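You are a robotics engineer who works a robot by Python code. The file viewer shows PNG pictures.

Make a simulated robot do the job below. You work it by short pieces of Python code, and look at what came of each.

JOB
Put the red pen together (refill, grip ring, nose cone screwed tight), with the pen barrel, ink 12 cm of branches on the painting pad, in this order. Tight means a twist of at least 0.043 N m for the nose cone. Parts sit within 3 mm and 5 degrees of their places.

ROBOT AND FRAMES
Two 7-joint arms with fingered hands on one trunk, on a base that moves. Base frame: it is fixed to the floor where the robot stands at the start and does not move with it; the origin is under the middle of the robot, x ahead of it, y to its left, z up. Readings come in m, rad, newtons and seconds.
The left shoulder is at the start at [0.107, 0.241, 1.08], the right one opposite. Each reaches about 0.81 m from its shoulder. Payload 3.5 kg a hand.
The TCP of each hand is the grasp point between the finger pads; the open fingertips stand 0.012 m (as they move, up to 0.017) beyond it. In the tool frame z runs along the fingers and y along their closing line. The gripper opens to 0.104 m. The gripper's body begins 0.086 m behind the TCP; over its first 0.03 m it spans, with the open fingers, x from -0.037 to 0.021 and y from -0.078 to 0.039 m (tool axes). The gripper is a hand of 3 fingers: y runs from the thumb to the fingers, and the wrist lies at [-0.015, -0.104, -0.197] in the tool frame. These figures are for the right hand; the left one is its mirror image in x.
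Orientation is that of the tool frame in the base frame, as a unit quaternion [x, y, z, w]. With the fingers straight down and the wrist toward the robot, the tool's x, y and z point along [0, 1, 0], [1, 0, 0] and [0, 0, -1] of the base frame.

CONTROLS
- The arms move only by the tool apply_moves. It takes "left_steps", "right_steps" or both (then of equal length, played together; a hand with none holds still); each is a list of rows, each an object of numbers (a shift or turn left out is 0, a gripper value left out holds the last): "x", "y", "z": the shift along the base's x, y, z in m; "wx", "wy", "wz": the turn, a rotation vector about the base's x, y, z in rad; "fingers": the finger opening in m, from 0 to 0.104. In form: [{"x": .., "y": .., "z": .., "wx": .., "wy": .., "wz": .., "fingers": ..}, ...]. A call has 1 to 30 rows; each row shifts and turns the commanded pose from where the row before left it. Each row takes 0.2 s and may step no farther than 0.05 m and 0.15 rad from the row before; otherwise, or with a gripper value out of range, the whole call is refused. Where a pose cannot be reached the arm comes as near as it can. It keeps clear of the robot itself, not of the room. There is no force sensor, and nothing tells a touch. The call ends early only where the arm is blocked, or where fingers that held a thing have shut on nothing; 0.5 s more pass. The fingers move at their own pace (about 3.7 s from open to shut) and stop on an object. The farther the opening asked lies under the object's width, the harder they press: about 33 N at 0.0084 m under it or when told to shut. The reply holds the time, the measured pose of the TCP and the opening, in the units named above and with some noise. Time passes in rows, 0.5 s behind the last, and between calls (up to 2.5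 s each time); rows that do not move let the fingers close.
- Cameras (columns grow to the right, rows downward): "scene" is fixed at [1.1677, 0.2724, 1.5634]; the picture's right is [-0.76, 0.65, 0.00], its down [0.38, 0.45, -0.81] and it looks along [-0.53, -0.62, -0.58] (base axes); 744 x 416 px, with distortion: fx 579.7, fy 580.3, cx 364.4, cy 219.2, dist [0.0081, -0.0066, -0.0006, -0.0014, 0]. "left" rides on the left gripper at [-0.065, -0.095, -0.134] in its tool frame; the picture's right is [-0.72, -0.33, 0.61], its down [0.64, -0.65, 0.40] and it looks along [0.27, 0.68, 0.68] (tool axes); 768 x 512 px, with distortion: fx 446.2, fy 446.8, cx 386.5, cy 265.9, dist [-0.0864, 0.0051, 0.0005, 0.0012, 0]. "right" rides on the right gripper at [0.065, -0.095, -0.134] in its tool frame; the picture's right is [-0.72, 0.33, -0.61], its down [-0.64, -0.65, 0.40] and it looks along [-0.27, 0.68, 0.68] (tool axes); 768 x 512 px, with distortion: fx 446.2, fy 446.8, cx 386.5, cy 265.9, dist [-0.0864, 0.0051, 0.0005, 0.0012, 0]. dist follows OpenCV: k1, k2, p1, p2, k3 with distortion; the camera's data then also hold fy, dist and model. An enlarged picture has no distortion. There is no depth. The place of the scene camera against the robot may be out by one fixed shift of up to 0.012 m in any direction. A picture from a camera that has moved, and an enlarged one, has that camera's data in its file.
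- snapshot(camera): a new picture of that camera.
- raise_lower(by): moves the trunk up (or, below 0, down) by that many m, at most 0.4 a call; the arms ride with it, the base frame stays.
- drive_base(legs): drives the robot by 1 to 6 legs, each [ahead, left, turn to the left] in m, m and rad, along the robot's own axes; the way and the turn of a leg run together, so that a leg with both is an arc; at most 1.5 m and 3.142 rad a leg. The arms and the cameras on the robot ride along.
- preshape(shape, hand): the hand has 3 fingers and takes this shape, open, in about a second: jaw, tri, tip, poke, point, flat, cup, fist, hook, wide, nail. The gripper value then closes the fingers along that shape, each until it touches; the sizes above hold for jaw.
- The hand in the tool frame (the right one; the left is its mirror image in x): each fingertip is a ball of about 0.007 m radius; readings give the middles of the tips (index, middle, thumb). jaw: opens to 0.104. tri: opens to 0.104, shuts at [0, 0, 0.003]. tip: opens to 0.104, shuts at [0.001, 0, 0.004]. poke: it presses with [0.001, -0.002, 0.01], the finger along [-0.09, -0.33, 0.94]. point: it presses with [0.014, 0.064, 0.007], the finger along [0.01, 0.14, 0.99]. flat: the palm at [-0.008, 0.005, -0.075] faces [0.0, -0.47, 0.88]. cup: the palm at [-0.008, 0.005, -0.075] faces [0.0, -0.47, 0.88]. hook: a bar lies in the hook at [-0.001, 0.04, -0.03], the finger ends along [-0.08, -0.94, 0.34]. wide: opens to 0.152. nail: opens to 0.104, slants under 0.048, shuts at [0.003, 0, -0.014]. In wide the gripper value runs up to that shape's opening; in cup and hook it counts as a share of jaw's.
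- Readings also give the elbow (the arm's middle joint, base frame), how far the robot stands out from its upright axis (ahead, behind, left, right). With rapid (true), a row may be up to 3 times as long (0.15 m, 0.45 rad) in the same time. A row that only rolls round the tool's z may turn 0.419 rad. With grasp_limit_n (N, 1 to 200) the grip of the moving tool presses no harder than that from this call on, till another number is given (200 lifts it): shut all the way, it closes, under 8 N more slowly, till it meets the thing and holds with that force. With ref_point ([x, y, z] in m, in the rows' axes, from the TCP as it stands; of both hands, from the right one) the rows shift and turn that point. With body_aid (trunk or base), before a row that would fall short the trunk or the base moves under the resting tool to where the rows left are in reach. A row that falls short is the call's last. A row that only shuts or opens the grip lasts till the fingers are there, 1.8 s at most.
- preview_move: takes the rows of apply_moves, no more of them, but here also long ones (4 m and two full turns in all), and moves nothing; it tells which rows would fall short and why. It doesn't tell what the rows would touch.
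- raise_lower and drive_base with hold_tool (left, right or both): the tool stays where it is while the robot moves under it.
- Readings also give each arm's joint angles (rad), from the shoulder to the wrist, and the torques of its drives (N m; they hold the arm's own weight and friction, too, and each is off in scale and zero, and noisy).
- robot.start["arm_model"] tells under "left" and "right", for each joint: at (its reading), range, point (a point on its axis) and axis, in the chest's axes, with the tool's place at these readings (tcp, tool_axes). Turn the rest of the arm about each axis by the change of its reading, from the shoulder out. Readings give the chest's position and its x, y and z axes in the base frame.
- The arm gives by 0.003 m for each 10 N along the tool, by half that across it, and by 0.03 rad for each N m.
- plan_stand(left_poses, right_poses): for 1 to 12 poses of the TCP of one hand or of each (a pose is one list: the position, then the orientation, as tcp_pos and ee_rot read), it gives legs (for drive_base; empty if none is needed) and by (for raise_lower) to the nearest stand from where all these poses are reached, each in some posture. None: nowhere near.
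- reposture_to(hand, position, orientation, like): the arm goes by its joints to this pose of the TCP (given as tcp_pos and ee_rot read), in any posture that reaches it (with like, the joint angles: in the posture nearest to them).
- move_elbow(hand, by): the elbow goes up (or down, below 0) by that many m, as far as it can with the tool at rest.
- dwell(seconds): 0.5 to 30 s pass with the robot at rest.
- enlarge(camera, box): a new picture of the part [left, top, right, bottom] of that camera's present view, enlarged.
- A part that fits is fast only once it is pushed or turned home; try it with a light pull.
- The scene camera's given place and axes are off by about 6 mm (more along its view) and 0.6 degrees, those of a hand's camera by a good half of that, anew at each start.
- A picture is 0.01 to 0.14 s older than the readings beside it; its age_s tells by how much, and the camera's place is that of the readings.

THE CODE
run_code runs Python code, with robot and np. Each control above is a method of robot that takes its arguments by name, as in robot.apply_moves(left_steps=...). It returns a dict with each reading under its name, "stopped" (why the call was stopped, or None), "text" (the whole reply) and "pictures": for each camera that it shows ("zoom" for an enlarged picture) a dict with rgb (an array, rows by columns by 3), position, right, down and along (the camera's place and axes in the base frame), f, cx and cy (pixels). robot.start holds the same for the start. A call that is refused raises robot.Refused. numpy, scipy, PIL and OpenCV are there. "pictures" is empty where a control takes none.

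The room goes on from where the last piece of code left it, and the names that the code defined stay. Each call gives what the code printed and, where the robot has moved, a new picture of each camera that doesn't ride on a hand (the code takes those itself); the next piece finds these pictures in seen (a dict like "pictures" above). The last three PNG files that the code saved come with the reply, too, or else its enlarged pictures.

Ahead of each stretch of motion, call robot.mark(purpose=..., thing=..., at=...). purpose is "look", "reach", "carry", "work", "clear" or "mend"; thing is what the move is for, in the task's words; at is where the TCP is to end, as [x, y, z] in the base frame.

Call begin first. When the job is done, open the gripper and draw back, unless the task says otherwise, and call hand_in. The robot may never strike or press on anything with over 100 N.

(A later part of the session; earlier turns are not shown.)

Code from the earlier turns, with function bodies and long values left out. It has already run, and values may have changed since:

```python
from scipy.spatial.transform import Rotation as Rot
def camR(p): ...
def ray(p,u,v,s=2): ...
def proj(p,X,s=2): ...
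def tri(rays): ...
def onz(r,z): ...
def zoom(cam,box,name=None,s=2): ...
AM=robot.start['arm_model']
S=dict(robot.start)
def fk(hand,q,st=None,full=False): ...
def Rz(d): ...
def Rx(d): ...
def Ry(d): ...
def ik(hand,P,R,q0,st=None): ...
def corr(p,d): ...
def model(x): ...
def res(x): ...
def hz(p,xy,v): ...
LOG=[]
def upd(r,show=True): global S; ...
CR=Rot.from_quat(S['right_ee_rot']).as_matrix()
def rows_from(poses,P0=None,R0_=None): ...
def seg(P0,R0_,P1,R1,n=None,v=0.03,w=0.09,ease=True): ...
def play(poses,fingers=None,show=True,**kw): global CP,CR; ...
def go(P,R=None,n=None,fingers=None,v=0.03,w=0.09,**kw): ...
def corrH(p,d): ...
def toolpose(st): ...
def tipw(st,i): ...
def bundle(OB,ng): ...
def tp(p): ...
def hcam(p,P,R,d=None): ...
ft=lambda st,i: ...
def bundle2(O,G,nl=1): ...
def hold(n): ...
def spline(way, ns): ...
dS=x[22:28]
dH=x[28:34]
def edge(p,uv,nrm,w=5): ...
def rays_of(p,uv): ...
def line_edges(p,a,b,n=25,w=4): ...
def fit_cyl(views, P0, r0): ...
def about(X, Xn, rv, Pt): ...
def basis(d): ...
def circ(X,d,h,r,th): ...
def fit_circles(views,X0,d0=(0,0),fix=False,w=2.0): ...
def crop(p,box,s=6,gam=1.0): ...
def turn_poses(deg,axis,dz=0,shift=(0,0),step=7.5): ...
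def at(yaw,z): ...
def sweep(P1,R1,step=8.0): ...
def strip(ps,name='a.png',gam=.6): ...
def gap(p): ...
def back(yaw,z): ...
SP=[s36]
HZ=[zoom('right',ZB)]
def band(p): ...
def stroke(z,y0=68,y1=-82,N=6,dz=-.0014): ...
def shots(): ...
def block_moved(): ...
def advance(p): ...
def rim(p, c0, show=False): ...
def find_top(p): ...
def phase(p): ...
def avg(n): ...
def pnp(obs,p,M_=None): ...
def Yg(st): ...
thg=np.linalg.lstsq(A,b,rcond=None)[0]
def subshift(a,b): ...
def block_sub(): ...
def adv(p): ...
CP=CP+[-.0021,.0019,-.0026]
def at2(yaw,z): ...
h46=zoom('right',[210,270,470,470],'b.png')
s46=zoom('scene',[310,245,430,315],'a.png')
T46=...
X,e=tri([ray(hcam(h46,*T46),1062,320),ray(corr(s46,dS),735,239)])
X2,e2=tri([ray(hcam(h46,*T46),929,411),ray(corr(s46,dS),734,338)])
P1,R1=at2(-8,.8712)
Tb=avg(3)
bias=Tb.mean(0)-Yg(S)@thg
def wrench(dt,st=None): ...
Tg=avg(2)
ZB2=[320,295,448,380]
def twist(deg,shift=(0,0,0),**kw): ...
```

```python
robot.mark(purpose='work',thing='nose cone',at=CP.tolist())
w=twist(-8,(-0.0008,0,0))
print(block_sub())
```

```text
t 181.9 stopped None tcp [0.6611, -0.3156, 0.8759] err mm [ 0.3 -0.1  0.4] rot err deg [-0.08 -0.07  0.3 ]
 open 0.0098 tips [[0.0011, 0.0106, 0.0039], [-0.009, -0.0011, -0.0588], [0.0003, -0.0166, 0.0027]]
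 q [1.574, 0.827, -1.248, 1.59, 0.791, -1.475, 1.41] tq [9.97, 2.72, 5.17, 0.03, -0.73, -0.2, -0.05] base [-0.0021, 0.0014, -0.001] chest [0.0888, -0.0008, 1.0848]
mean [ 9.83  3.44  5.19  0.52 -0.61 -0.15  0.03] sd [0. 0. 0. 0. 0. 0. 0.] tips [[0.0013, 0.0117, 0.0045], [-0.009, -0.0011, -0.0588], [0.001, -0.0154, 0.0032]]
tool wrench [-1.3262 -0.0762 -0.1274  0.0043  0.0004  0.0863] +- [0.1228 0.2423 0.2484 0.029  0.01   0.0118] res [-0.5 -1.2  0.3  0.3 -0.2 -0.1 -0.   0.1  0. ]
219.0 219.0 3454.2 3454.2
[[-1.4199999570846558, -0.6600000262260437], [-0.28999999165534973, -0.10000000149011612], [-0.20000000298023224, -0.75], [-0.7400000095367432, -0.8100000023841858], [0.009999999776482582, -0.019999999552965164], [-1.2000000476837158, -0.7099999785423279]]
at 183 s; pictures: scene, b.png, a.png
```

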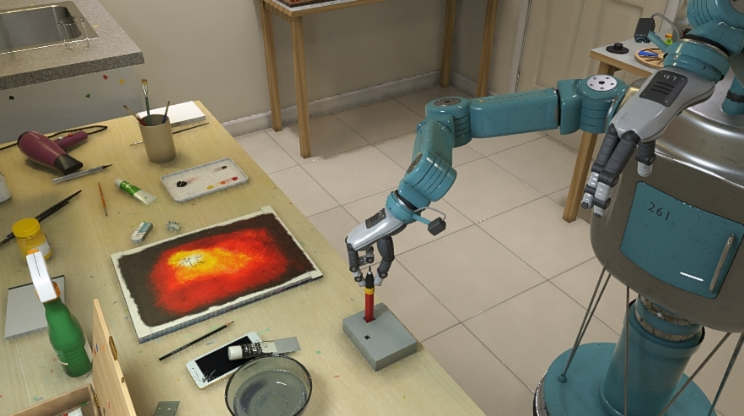

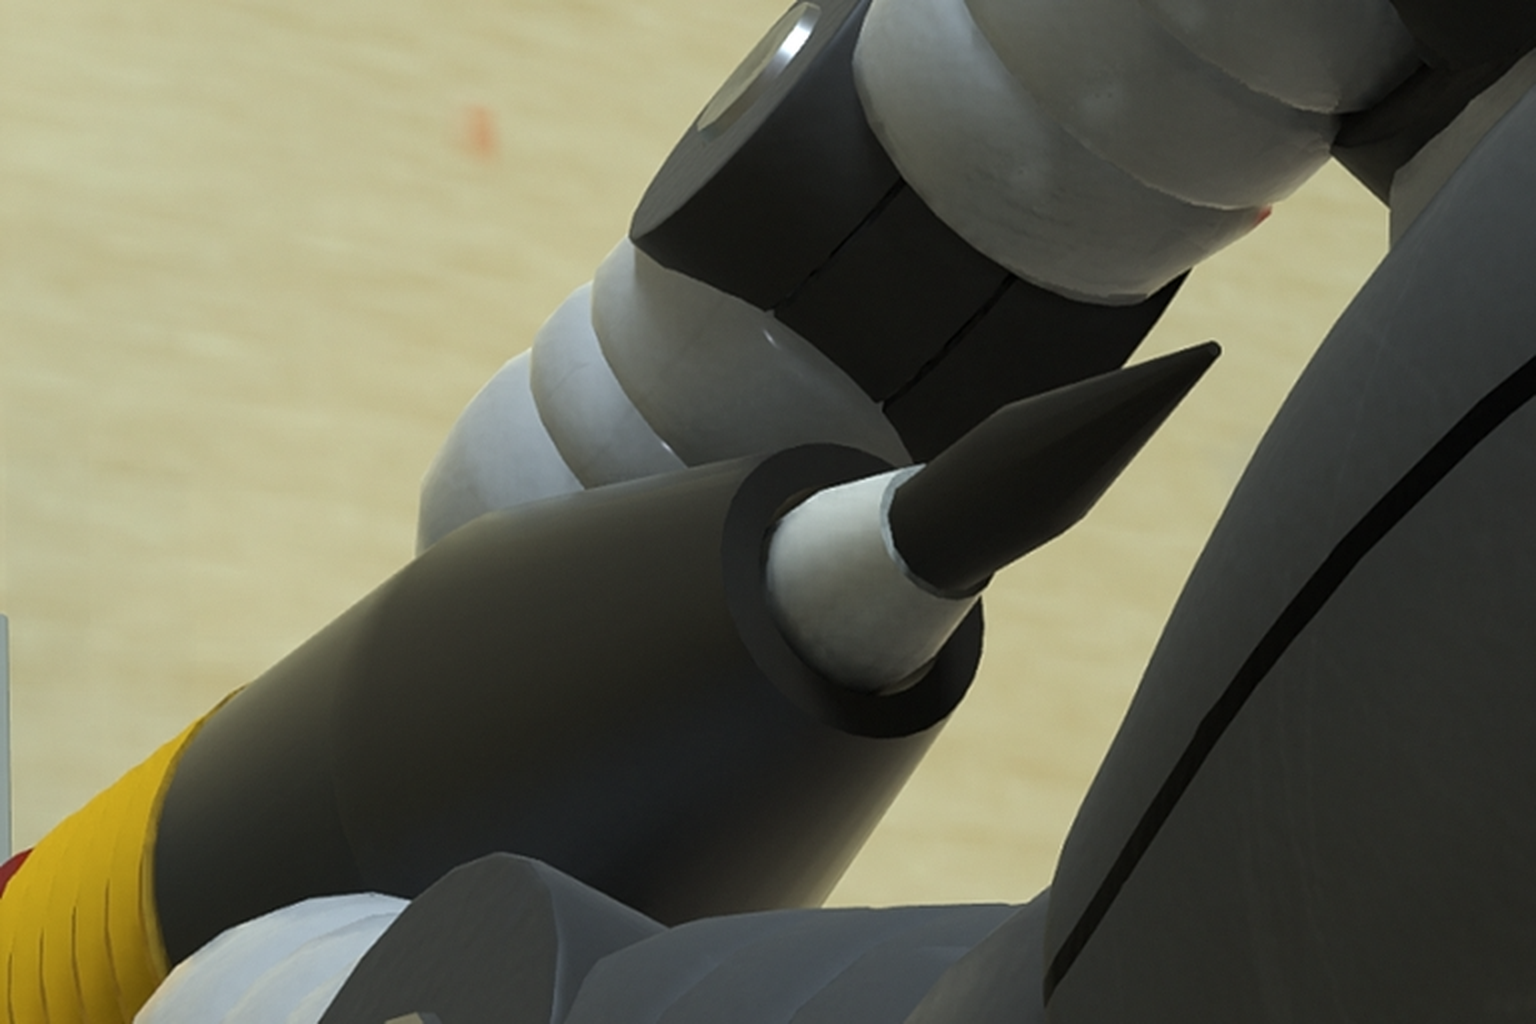

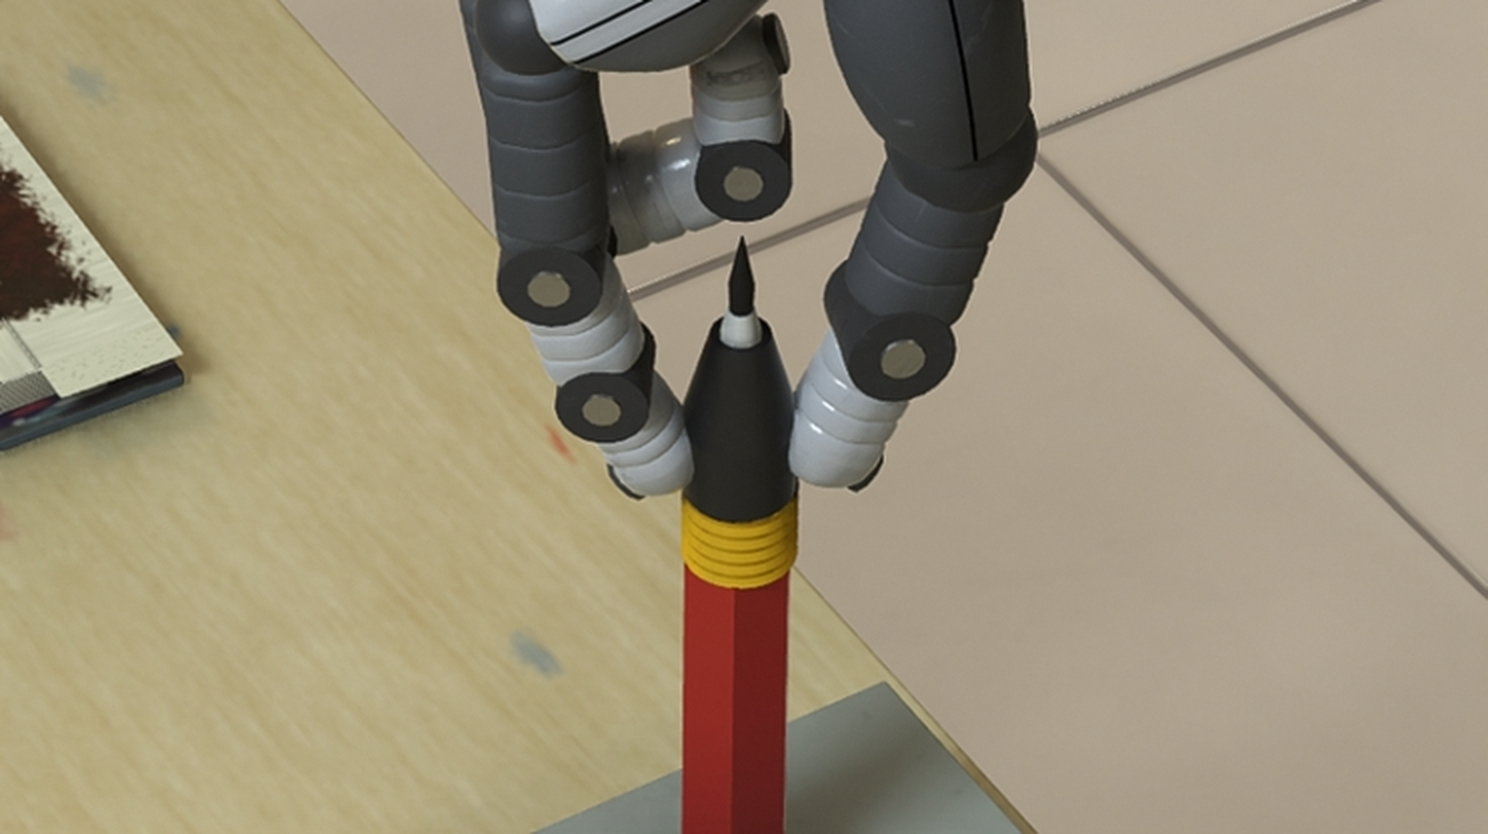

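```python
T1=avg(1);w1=wrench(T1.mean(0)-Yg(S)@thg-bias)
robot.mark(purpose='clear',thing='nose cone',at=CP.tolist())
r=play([(CP,CR)],fingers=0.03)
T0=avg(2);w0=wrench(T0.mean(0)-Yg(S)@thg-bias)
wd=wrench(T1.mean(0)-T0.mean(0))
pa=zoom('scene',[310,245,430,315],'a.png');pb=zoom('right',ZB2,'b.png')
print(block_sub())
```

```text
mean [ 9.81  3.14  5.3   0.37 -0.64 -0.18  0.06] sd [0. 0. 0. 0. 0. 0. 0.] tips [[0.0013, 0.0117, 0.0045], [-0.009, -0.0011, -0.0588], [0.001, -0.0154, 0.0032]]
tool wrench [-1.3785  0.0344 -0.2303  0.0077  0.0004  0.124 ] +- [0.1265 0.2435 0.2489 0.029  0.01   0.0122] res [ 0.1 -0.4 -0.4  0.8 -0.3 -0.1  0.   0.3  0. ]
t 184.8 stopped None tcp [0.6609, -0.3159, 0.8759] err mm [ 0.1 -0.4  0.4] rot err deg [-0.03 -0.17  0.2 ]
 open 0.0286 tips [[0.0002, 0.0232, 0.0049], [-0.009, -0.0045, -0.0478], [-0.0006, -0.0232, 0.0026]]
 q [1.574, 0.827, -1.248, 1.588, 0.792, -1.477, 1.41] tq [9.81, 1.5, 5.41, 0.89, -0.59, 0.21, 0.0] base [-0.0021, 0.0014, -0.001] chest [0.0887, -0.0009, 1.0848]
mean [ 9.985  1.745  5.385  0.985 -0.595  0.225  0.005] sd [0.065 0.105 0.025 0.075 0.005 0.005 0.005] tips [[0.0002, 0.0232, 0.0049], [-0.009, -0.0045, -0.0478], [-0.0006, -0.0232, 0.0026]]
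tool wrench [ 0.1425  0.1213  0.0646 -0.0057 -0.0003 -0.0137] +- [0.1022 0.2381 0.2439 0.029  0.01   0.0113] res [ 0.1  0.6  0.1 -0.5  0.2  0.1 -0.  -0.2 -0. ]
tool wrench [-1.5173 -0.0893 -0.2959  0.0133  0.0007  0.1376] +- [0.1311 0.2438 0.2494 0.029  0.01   0.0124] res [-0.  -1.  -0.5  1.3 -0.5 -0.2  0.1  0.4  0.1]
219.0 219.0 3454.2 3454.2
[[-1.659999966621399, -0.6200000047683716], [-0.25999999046325684, -0.11999999731779099], [-0.20000000298023224, -0.7699999809265137], [-0.7400000095367432, -0.8199999928474426], [0.009999999776482582, 0.0], [-0.9800000190734863, -0.8100000023841858]]
at 186 s; pictures: scene, a.png, b.png
```

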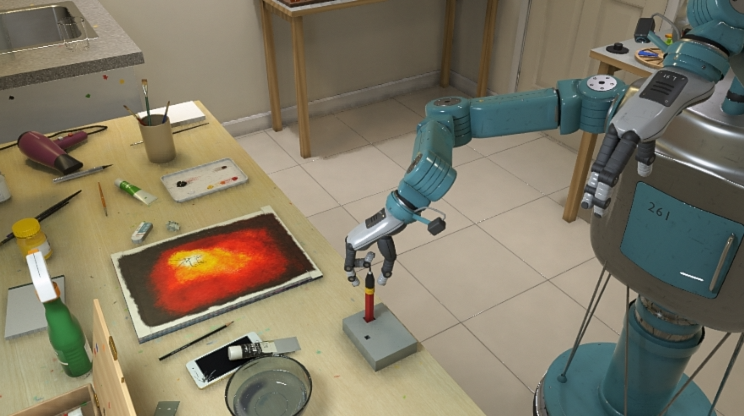

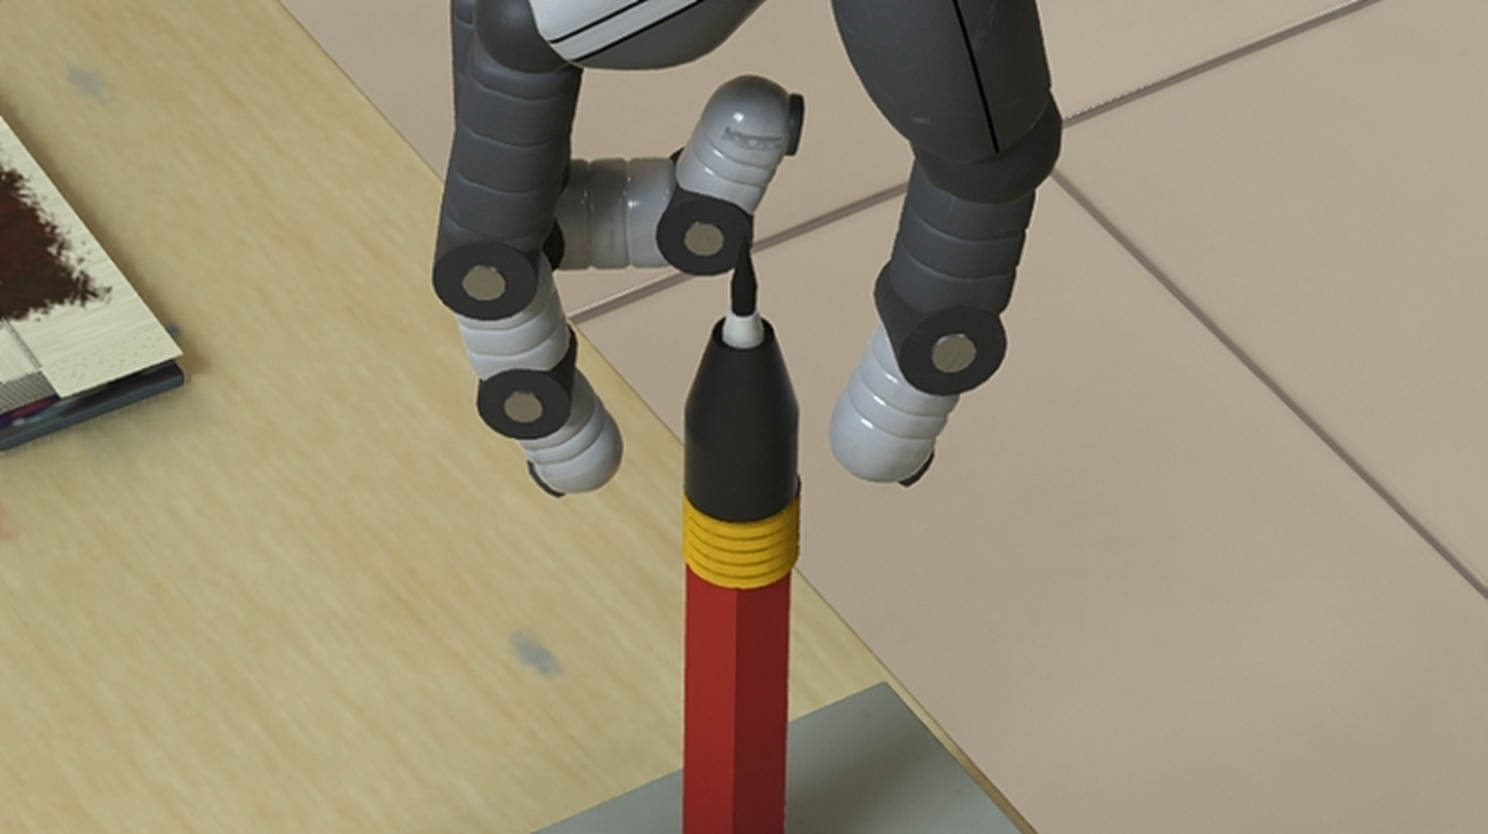

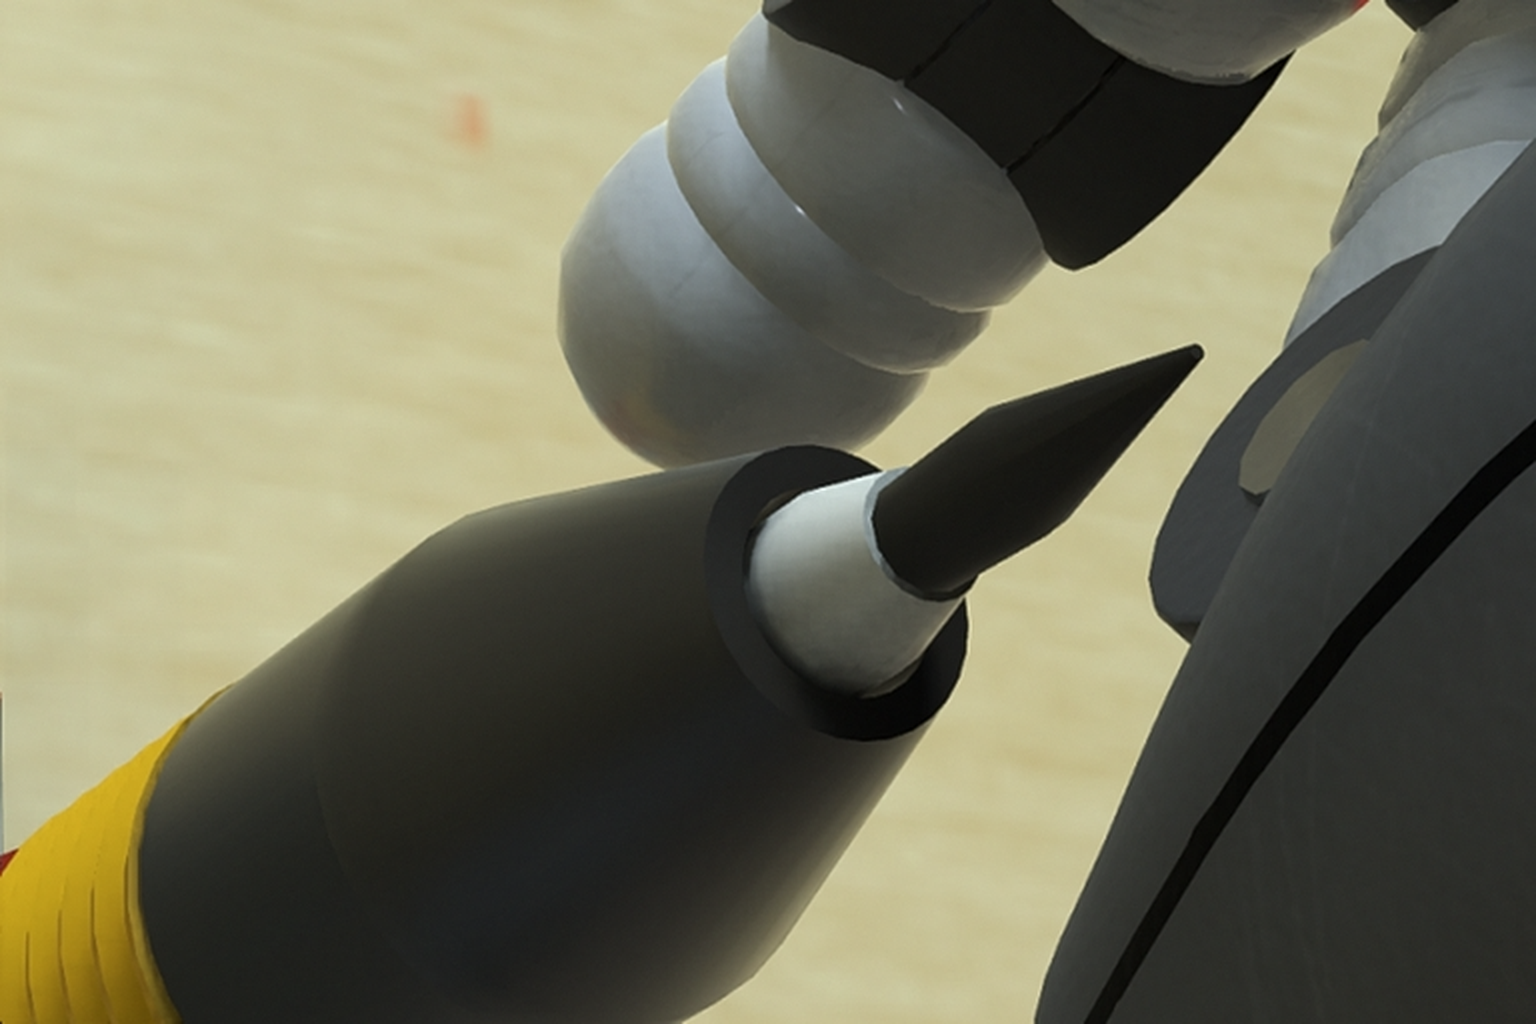

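```python
print(AM['right'])
pp=zoom('scene',[100,190,340,360],'a.png')
pq=zoom('scene',[150,225,270,305],'b.png')
print(dS,dH)
```

```text
{'at': [1.72299, 1.25681, -0.46548, 2.15374, 1.60448, -2.0101, 0.7833], 'range': [[-1.15192, 2.96706], [-0.40143, 2.56563], [-2.56563, 2.56563], [0.03491, 2.51327], [-2.86234, 2.86234], [-2.00713, 2.00713], [-3.00197, 3.00197]], 'point': [[0.02, -0.1735, 0.0], [0.02, -0.2405, 0.0], [0.0476, -0.3266, 0.0042], [0.1203, -0.5234, 0.0414], [0.1385, -0.487, 0.1257], [0.152, -0.366, 0.2706], [0.1948, -0.366, 0.2361]], 'axis': [[0.0, -1.0, 0.0], [0.1516, 0.0, -0.9884], [0.3053, -0.9511, 0.0468], [-0.9081, -0.2761, 0.3148], [0.071, 0.6394, 0.7656], [0.443, -0.7079, 0.5501], [0.7786, -0.0002, -0.6275]], 'slides': [False, False, False, False, False, False, False], 'tcp': [0.3014, -0.351, 0.1048], 'tool_axes': [[-0.0004, 1.0, -0.0009], [0.9697, 0.0006, 0.2442], [0.2442, -0.0008, -0.9697]]}
[ 0.0104  0.0034  0.0112 -0.0018  0.0024 -0.0038] [ 0.0026 -0.0021 -0.0018  0.006   0.0042  0.0016]
at 186 s; pictures: a.png, b.png
```

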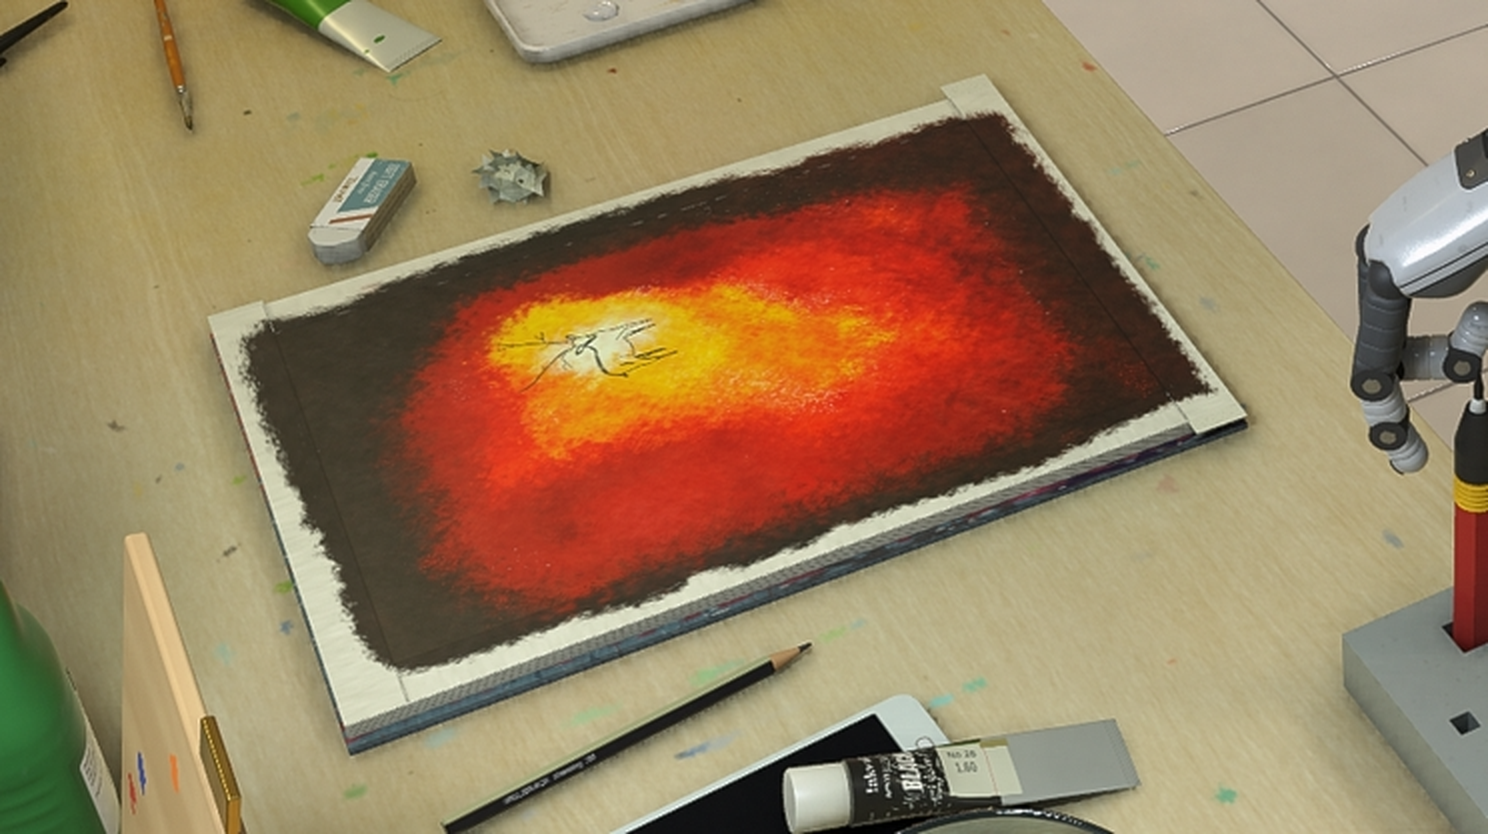

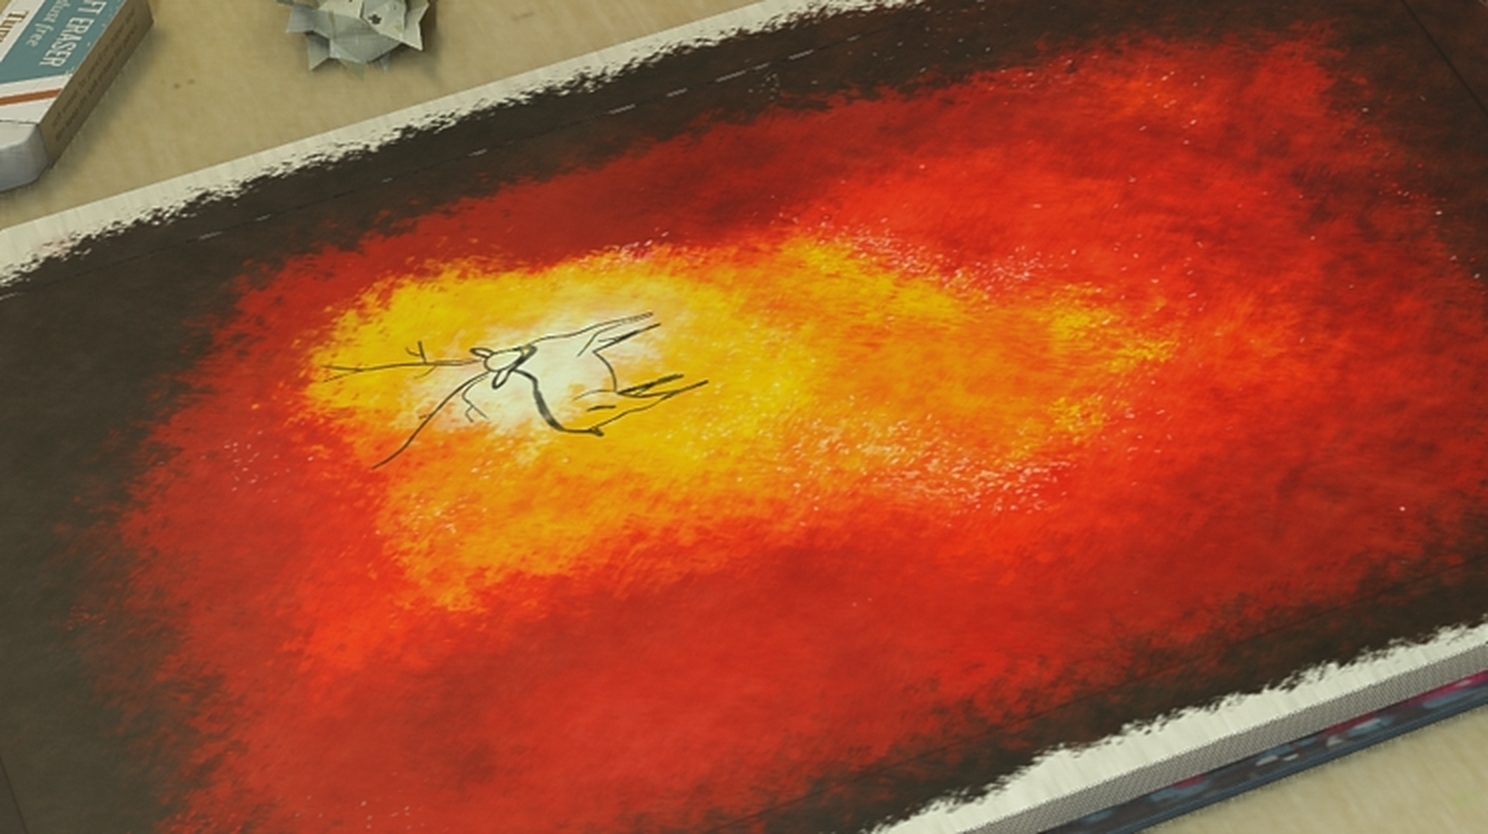

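```python
pad0=pp;pad1=pq
c=corr(pp,dS)
b=onz(ray(c,352,755),0.752);print('bottom',b)
for h in (.760,.762,.764,.766,.768):print(h,proj(c,np.r_[b[:2],h]))
PC=np.array([onz(ray(c,u,v),.764) for u,v in[(208,316),(985,74),(1247,417),(343,727)]]);print(PC,PC.mean(0),np.linalg.norm(PC-np.roll(PC,1,0),axis=1))
c1=corr(pq,dS)
for uv in[(500,360),(700,380),(1100,400),(800,450),(600,520)]:print(uv,onz(ray(c1,*uv),.764))
pe=zoom('scene',[125,315,185,350],'a.png');pf=zoom('scene',[280,255,340,290],'b.png')
def Rside(yaw,up,pitch=0):
    # tool z horizontal at yaw, pitched down; up=+1: tool x up
    z=np.array([1,0,0.]);x=np.array([0,0,1.])*up;return Rz(yaw)@Ry(pitch)@np.c_[x,np.cross(z,x),z]
rng=np.random.default_rng(0);rg=np.array(AM['right']['range'])
def sols(P,R,st=None,n=12,hand='right'):
    out=[];rg=np.array(AM[hand]['range'])
    for i in range(n):
        q0=np.array(S[hand+'_joint angles']) if i==0 else rng.uniform(rg[:,0],rg[:,1])
        q,e=ik(hand,np.array(P),R,q0,st)
        if e<.01:
            _,_,pts,_=fk(hand,q,st,full=True);out.append((q,pts[3],pts[5]))
    return out
for yaw in(-40,-20,0,20):
    print('pick yaw',yaw)
    for q,el,wr in sols([.6604,-.3137,.835],Rside(yaw,-1),n=6):print('  ',q.round(2),el.round(3),wr.round(3))
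```

```text
bottom [ 1.0096 -0.5642  0.752 ]
0.76 [[347.2801 740.5194]]
0.762 [[346.0938 736.8797]]
0.764 [[344.9049 733.2322]]
0.766 [[343.7134 729.5768]]
0.768 [[342.5194 725.9135]]
[[ 0.9535 -0.8459  0.764 ]
 [ 0.5809 -0.7822  0.764 ]
 [ 0.6396 -0.4864  0.764 ]
 [ 1.0089 -0.5677  0.764 ]] [ 0.7957 -0.6706  0.764 ] [0.2837 0.378  0.3016 0.3781]
(500, 360) [ 0.8345 -0.7205  0.764 ]
(700, 380) [ 0.8059 -0.6873  0.764 ]
(1100, 400) [ 0.7459 -0.6274  0.764 ]
(800, 450) [ 0.8011 -0.6537  0.764 ]
(600, 520) [ 0.8426 -0.6605  0.764 ]
pick yaw -40
   [ 1.57  0.86 -2.05  1.8  -0.61 -1.22  0.64] [ 0.314 -0.454  1.015] [ 0.442 -0.267  0.85 ]
   [ 0.48 -0.4   0.48  1.8   0.69 -0.54 -2.67] [ 0.198 -0.136  0.811] [ 0.442 -0.267  0.85 ]
   [ 0.48 -0.4   0.48  1.8  -2.45  0.54  0.47] [ 0.198 -0.136  0.811] [ 0.442 -0.267  0.85 ]
pick yaw -20
   [ 1.51  1.05 -1.96  1.75 -1.09 -0.79  0.94] [ 0.269 -0.491  1.017] [ 0.439 -0.344  0.85 ]
   [ 0.52 -0.22  0.58  1.75 -2.12  0.95  0.34] [ 0.211 -0.191  0.799] [ 0.439 -0.344  0.85 ]
   [ 0.37  0.12  0.23  1.75  1.14 -0.6  -2.53] [ 0.174 -0.284  0.787] [ 0.439 -0.344  0.85 ]
pick yaw 0
   [ 1.9   0.94 -2.57  1.53 -1.62 -0.93  1.68] [ 0.3   -0.475  1.071] [ 0.463 -0.418  0.85 ]
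   [ 0.57  0.91 -0.52  1.53 -0.3   0.39 -0.34] [ 0.193 -0.471  0.902] [ 0.463 -0.418  0.85 ]
   [ 1.48  1.11 -1.9   1.53 -1.97 -0.65  1.77] [ 0.255 -0.499  1.018] [ 0.463 -0.418  0.85 ]
   [ 0.48  0.27  0.3   1.53 -1.57  0.98  0.32] [ 0.202 -0.329  0.805] [ 0.463 -0.418  0.85 ]
   [ 1.9   0.03  2.57  1.53  2.53  1.83 -1.04] [ 0.41  -0.266  1.079] [ 0.463 -0.418  0.85 ]
pick yaw 20
   [ 1.09  0.99 -1.2   1.13  0.06  0.95 -0.49] [ 0.255 -0.479  0.963] [ 0.511 -0.479  0.85 ]
   [ 1.81  0.21  2.57  1.13  2.18  1.89 -0.93] [ 0.399 -0.321  1.052] [ 0.511 -0.479  0.85 ]
   [ 0.89  0.92 -0.82  1.13 -0.26  0.96 -0.32] [ 0.244 -0.469  0.933] [ 0.511 -0.479  0.85 ]
   [ 1.35  1.01 -1.66  1.13  0.39  0.98 -0.67] [ 0.271 -0.482  0.995] [ 0.511 -0.479  0.85 ]
   [ 1.05  0.98 -1.14  1.13  0.01  0.94 -0.46] [ 0.253 -0.478  0.958] [ 0.511 -0.479  0.85 ]
at 186 s; pictures: a.png, b.png
```

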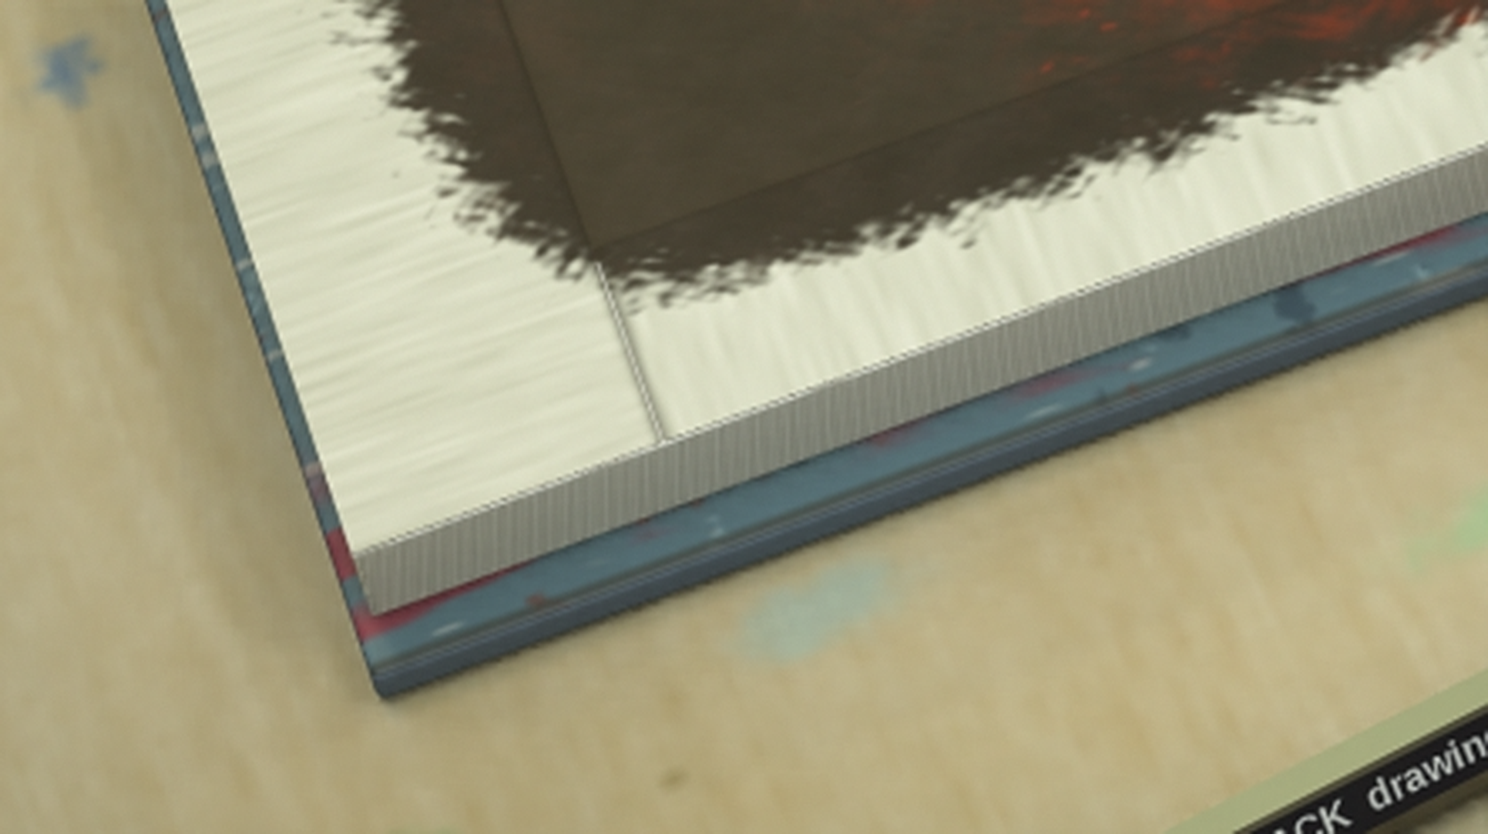

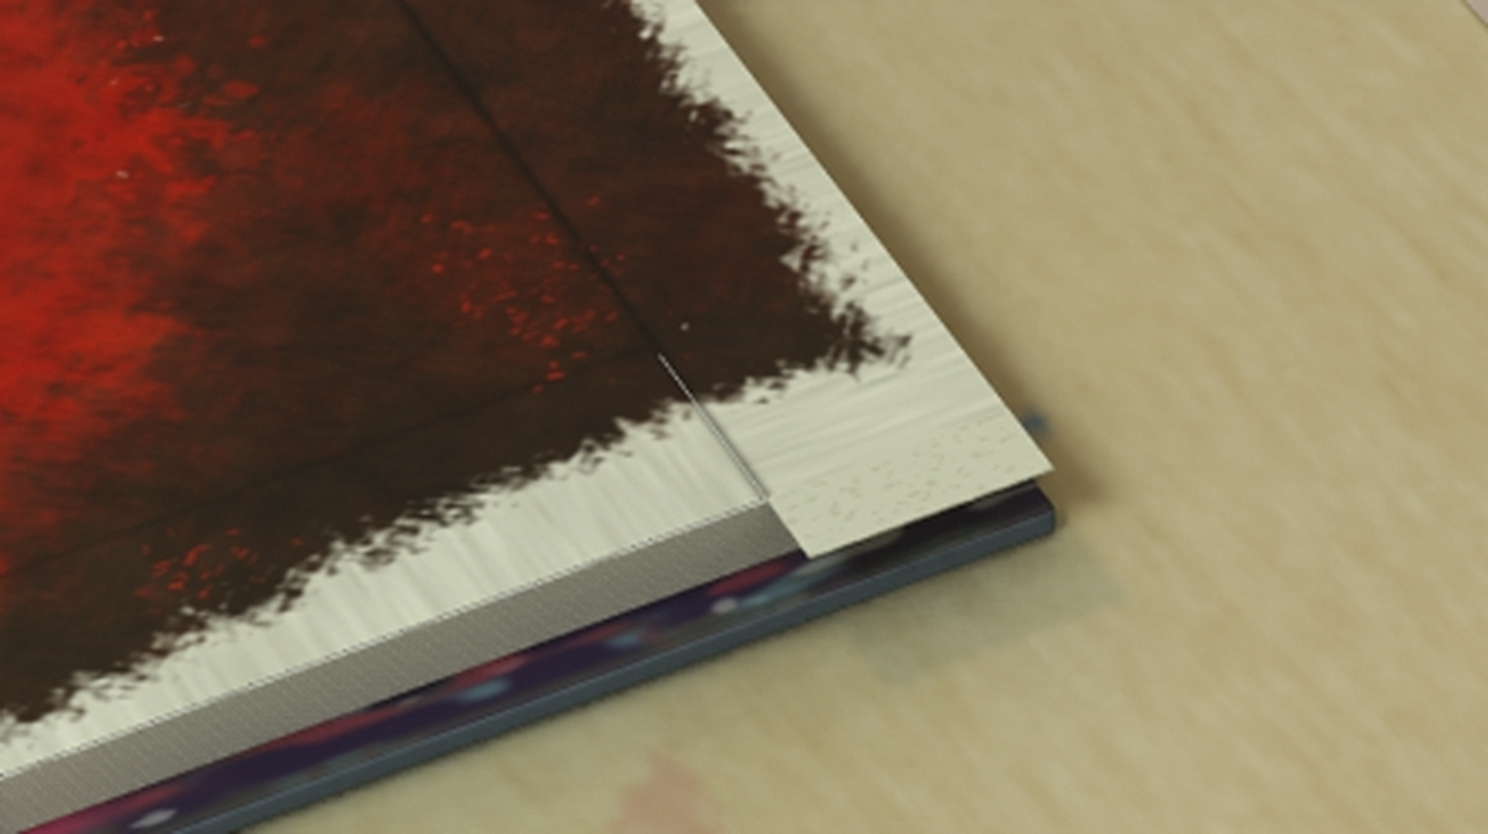

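```python
def pose(P,R):return [float(x) for x in np.r_[P,Rot.from_matrix(R).as_quat()]]
Rp=Rside(-11.3,-1);Pp=np.r_[.6604,-.3137,.832]-Rp@[0,0,.0036]
nib=np.array([-.081,0,.0036])
for pit in(10,20):
    Rw=Rside(-5,1,pit)
    W=[np.array([x,y,.7645])-Rw@nib for x,y in[(.73,-.62),(.83,-.62),(.80,-.68)]]
    r=robot.plan_stand(right_poses=[pose(Pp,Rp),pose(Pp-Rp@[0,0,.07],Rp)]+[pose(w,Rw) for w in W]);print(r['text'])
rv=Rot.from_matrix(Rp@CR.T).as_rotvec();print(np.degrees(np.linalg.norm(rv)),rv)
seen_=set()
for l in LOG:
    t=np.array(l['right_fingertips'])
    if l['right_opening']<.02:
        print(l['clock'],l['right_shape'],l['right_opening'],(t*1000).round(1).tolist())
```

```text
legs: [[0.15, -0.15, 0.0]]
by: 0.0
legs: [[0.15, -0.15, 0.0]]
by: 0.0
139.30709367182828 [-1.8209 -0.6754  1.4627]
5.6 tip 0.0153 [[-0.1, 13.8, 4.2], [-9.8, -3.8, -46.8], [-0.4, -17.1, 3.1]]
7.7 tip 0.0003 [[1.7, 8.6, 3.4], [-8.9, -3.0, -53.6], [-0.2, -7.5, 2.9]]
8.8 tip 0.0003 [[1.7, 8.6, 3.4], [-8.9, -3.0, -53.6], [-0.2, -7.5, 2.9]]
12.1 tip 0.0003 [[1.7, 8.6, 3.4], [-8.9, -3.0, -53.6], [-0.2, -7.5, 2.9]]
13.2 tip 0.0003 [[1.7, 8.6, 3.4], [-8.9, -3.0, -53.6], [-0.2, -7.5, 2.9]]
14.6 tip 0.0003 [[1.7, 8.6, 3.4], [-8.9, -3.0, -53.6], [-0.2, -7.5, 2.9]]
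16.7 tip 0.0003 [[0.8, 9.3, 4.7], [-8.8, -3.4, -53.5], [1.5, -6.6, 2.7]]
18.1 tip 0.0003 [[1.2, 7.4, 3.8], [-8.8, -3.4, -53.5], [1.5, -6.6, 2.7]]
19.2 tip 0.0003 [[1.1, 6.9, 4.8], [-9.2, -3.0, -56.9], [1.5, -6.6, 2.7]]
20.4 tip 0.0003 [[1.2, 7.5, 4.4], [-9.2, -3.2, -54.5], [-0.1, -6.7, 2.5]]
31.4 tri 0.0117 [[8.2, 10.4, 5.0], [-9.1, 12.2, 4.1], [-0.4, -13.0, 1.2]]
34.5 tri 0.0113 [[8.9, 11.0, 3.7], [-8.0, 11.3, 3.5], [0.3, -13.8, 3.9]]
36.3 tri 0.0104 [[8.9, 11.0, 3.7], [-8.0, 11.3, 3.5], [0.3, -13.8, 3.9]]
37.9 tri 0.0103 [[8.9, 11.0, 3.7], [-8.0, 11.3, 3.5], [0.7, -13.4, 3.7]]
39.3 tri 0.0117 [[8.9, 11.0, 3.7], [-8.0, 11.3, 3.5], [0.4, -14.0, 2.4]]
40.0 tri 0.0118 [[8.9, 11.0, 3.7], [-7.5, 11.0, 2.9], [0.4, -14.0, 2.4]]
41.2 tri 0.0082 [[8.9, 11.0, 3.7], [-8.2, 11.6, 4.6], [0.3, -13.7, 2.6]]
42.7 tri 0.0098 [[7.5, 10.6, 3.9], [-9.0, 11.0, 2.7], [-0.2, -13.2, 3.3]]
43.9 tri 0.0092 [[7.5, 10.6, 3.9], [-9.6, 11.1, 4.1], [-0.2, -13.2, 3.3]]
52.5 tri 0.0074 [[9.1, 12.8, 3.7], [-8.8, 13.1, 4.9], [0.0, -12.6, 3.6]]
55.6 tri 0.0071 [[9.7, 10.6, 4.4], [-8.8, 13.1, 4.9], [0.0, -12.6, 3.6]]
57.7 tri 0.0088 [[8.8, 10.5, 2.6], [-8.8, 13.1, 4.9], [-1.4, -12.1, 3.6]]
58.8 tri 0.0088 [[8.8, 10.5, 2.6], [-8.8, 13.1, 4.9], [-1.4, -12.1, 3.6]]
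60.0 tri 0.0091 [[8.8, 10.3, 4.0], [-8.0, 13.1, 3.6], [0.6, -13.0, 3.0]]
61.1 tri 0.0092 [[8.8, 10.3, 4.0], [-8.0, 13.1, 3.6], [-0.4, -12.6, 2.7]]
63.5 tri 0.0083 [[7.4, 10.6, 3.9], [-9.6, 13.1, 4.6], [-0.4, -12.6, 2.7]]
74.9 tri 0.0066 [[9.0, 8.3, 3.7], [-9.6, 11.2, 4.3], [0.0, -15.1, 2.7]]
84.7 tri 0.0069 [[9.1, 9.3, 3.6], [-8.9, 12.4, 4.3], [-0.8, -12.8, 2.9]]
94.8 tri 0.0104 [[8.7, 9.8, 4.2], [-9.0, 12.7, 3.9], [0.1, -14.1, 3.1]]
104.6 tri 0.0087 [[9.2, 10.3, 4.1], [-8.9, 11.9, 3.6], [-0.3, -13.4, 3.5]]
112.1 tri 0.0063 [[8.4, 11.1, 3.7], [-7.8, 12.7, 4.4], [-1.2, -11.1, 3.1]]
114.3 tri 0.008 [[7.9, 10.4, 3.0], [-9.6, 11.5, 4.4], [0.0, -13.0, 2.9]]
116.5 tri 0.0074 [[8.7, 10.5, 3.9], [-9.1, 13.1, 4.1], [-0.2, -11.7, 3.6]]
124.3 tri 0.0087 [[8.3, 9.6, 3.9], [-8.3, 11.4, 3.4], [0.5, -15.2, 2.3]]
126.3 tri 0.0087 [[8.6, 9.3, 4.3], [-8.9, 11.0, 3.9], [0.0, -13.6, 3.3]]
128.3 tri 0.0088 [[7.9, 10.4, 4.1], [-8.9, 11.0, 3.9], [0.0, -13.6, 3.3]]
136.0 tri 0.006 [[8.7, 10.1, 4.1], [-8.4, 13.1, 4.8], [0.0, -11.9, 2.5]]
138.2 tri 0.006 [[8.7, 10.1, 4.1], [-8.4, 13.1, 4.8], [0.0, -11.9, 2.5]]
140.5 tri 0.0055 [[8.7, 10.1, 4.1], [-8.4, 12.3, 4.7], [-1.1, -12.9, 2.6]]
147.4 tri 0.011 [[7.6, 6.5, 3.4], [-8.7, 12.6, 3.3], [-0.6, -14.1, 2.0]]
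148.7 tri 0.0073 [[9.2, 5.6, 3.7], [-8.9, 13.6, 3.3], [-1.0, -13.2, 4.0]]
150.1 tri 0.0074 [[9.9, 4.1, 2.8], [-9.3, 12.6, 5.7], [-1.0, -13.2, 4.0]]
150.7 tri 0.0062 [[8.0, 4.4, 3.9], [-9.3, 12.6, 5.7], [-1.0, -13.2, 4.0]]
151.2 tri 0.0062 [[8.0, 4.4, 3.9], [-9.3, 12.6, 5.7], [-1.0, -13.2, 4.0]]
151.7 tri 0.0067 [[8.0, 4.4, 3.9], [-8.9, 12.1, 3.9], [-1.0, -13.2, 4.0]]
152.2 tri 0.0067 [[8.0, 4.4, 3.9], [-8.9, 12.1, 3.9], [-1.0, -13.2, 4.0]]
152.7 tri 0.0067 [[8.0, 4.4, 3.9], [-8.9, 12.1, 3.9], [-1.0, -13.2, 4.0]]
153.2 tri 0.0067 [[8.0, 4.4, 3.9], [-8.9, 12.1, 3.9], [-1.0, -13.2, 4.0]]
153.7 tri 0.0067 [[8.0, 4.4, 3.9], [-8.9, 12.1, 3.9], [-1.0, -13.2, 4.0]]
154.2 tri 0.0067 [[8.0, 4.4, 3.9], [-8.9, 12.1, 3.9], [-1.0, -13.2, 4.0]]
154.7 tri 0.0067 [[8.0, 4.4, 3.9], [-8.9, 12.1, 3.9], [-1.0, -13.2, 4.0]]
155.2 tri 0.0067 [[8.0, 4.4, 3.9], [-8.9, 12.1, 3.9], [-1.0, -13.2, 4.0]]
159.7 tri 0.0093 [[7.8, 8.9, 3.7], [-9.2, 12.2, 4.1], [0.5, -11.6, 1.7]]
160.2 tri 0.0094 [[9.6, 8.5, 4.0], [-9.2, 12.2, 4.1], [0.5, -11.6, 1.7]]
160.7 tri 0.0094 [[8.3, 9.6, 3.6], [-9.2, 12.2, 4.1], [0.5, -11.6, 1.7]]
161.8 tri 0.0091 [[7.8, 9.1, 2.2], [-8.8, 13.1, 3.9], [-3.0, -12.0, 2.5]]
162.3 tri 0.009 [[7.9, 8.9, 4.0], [-8.0, 12.6, 4.5], [-1.9, -12.1, 1.6]]
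162.8 tri 0.0088 [[7.9, 8.9, 4.0], [-9.4, 12.2, 3.3], [-1.9, -12.1, 1.6]]
163.9 tri 0.0034 [[8.1, 7.4, 2.9], [-9.0, 0.9, -0.9], [3.6, 1.2, -0.4]]
164.4 tri 0.0017 [[8.1, 7.4, 2.9], [-9.4, 0.5, -0.1], [4.1, 2.6, -1.0]]
164.9 tri 0.0 [[7.2, 7.4, 5.5], [-8.7, 0.1, 0.6], [2.5, 2.0, -0.6]]
167.3 tri 0.0 [[9.5, 3.2, 3.8], [-8.7, 1.0, 2.8], [1.3, -3.5, 3.1]]
170.0 tri 0.0 [[8.6, 2.0, 3.9], [-8.7, 1.0, 2.8], [0.1, -6.6, 2.1]]
177.3 tip 0.0108 [[0.2, 10.5, 3.6], [-8.7, -3.3, -51.9], [0.0, -15.3, 3.3]]
177.9 tip 0.0101 [[0.4, 11.4, 4.2], [-8.3, -2.7, -56.7], [0.0, -15.3, 3.3]]
178.4 tip 0.0101 [[0.4, 11.4, 4.2], [-9.1, -2.9, -57.4], [0.0, -15.3, 3.3]]
179.2 tip 0.01 [[0.4, 11.4, 4.2], [-9.1, -2.9, -57.4], [-1.0, -14.1, 3.0]]
179.7 tip 0.0119 [[2.0, 10.3, 3.9], [-9.0, -1.1, -58.8], [-1.0, -14.1, 3.0]]
180.5 tip 0.0105 [[2.1, 9.0, 4.4], [-9.0, -1.1, -58.8], [-1.6, -15.1, 3.1]]
181.0 tip 0.0099 [[2.3, 9.8, 3.9], [-9.0, -1.1, -58.8], [-1.6, -15.1, 3.1]]
181.9 tip 0.0098 [[1.1, 10.6, 3.9], [-9.0, -1.1, -58.8], [0.3, -16.6, 2.7]]
182.5 tip 0.0098 [[1.3, 11.7, 4.5], [-9.0, -1.1, -58.8], [1.0, -15.4, 3.2]]
183.0 tip 0.0098 [[1.3, 11.7, 4.5], [-9.0, -1.1, -58.8], [1.0, -15.4, 3.2]]
at 186 s; pictures: scene
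```

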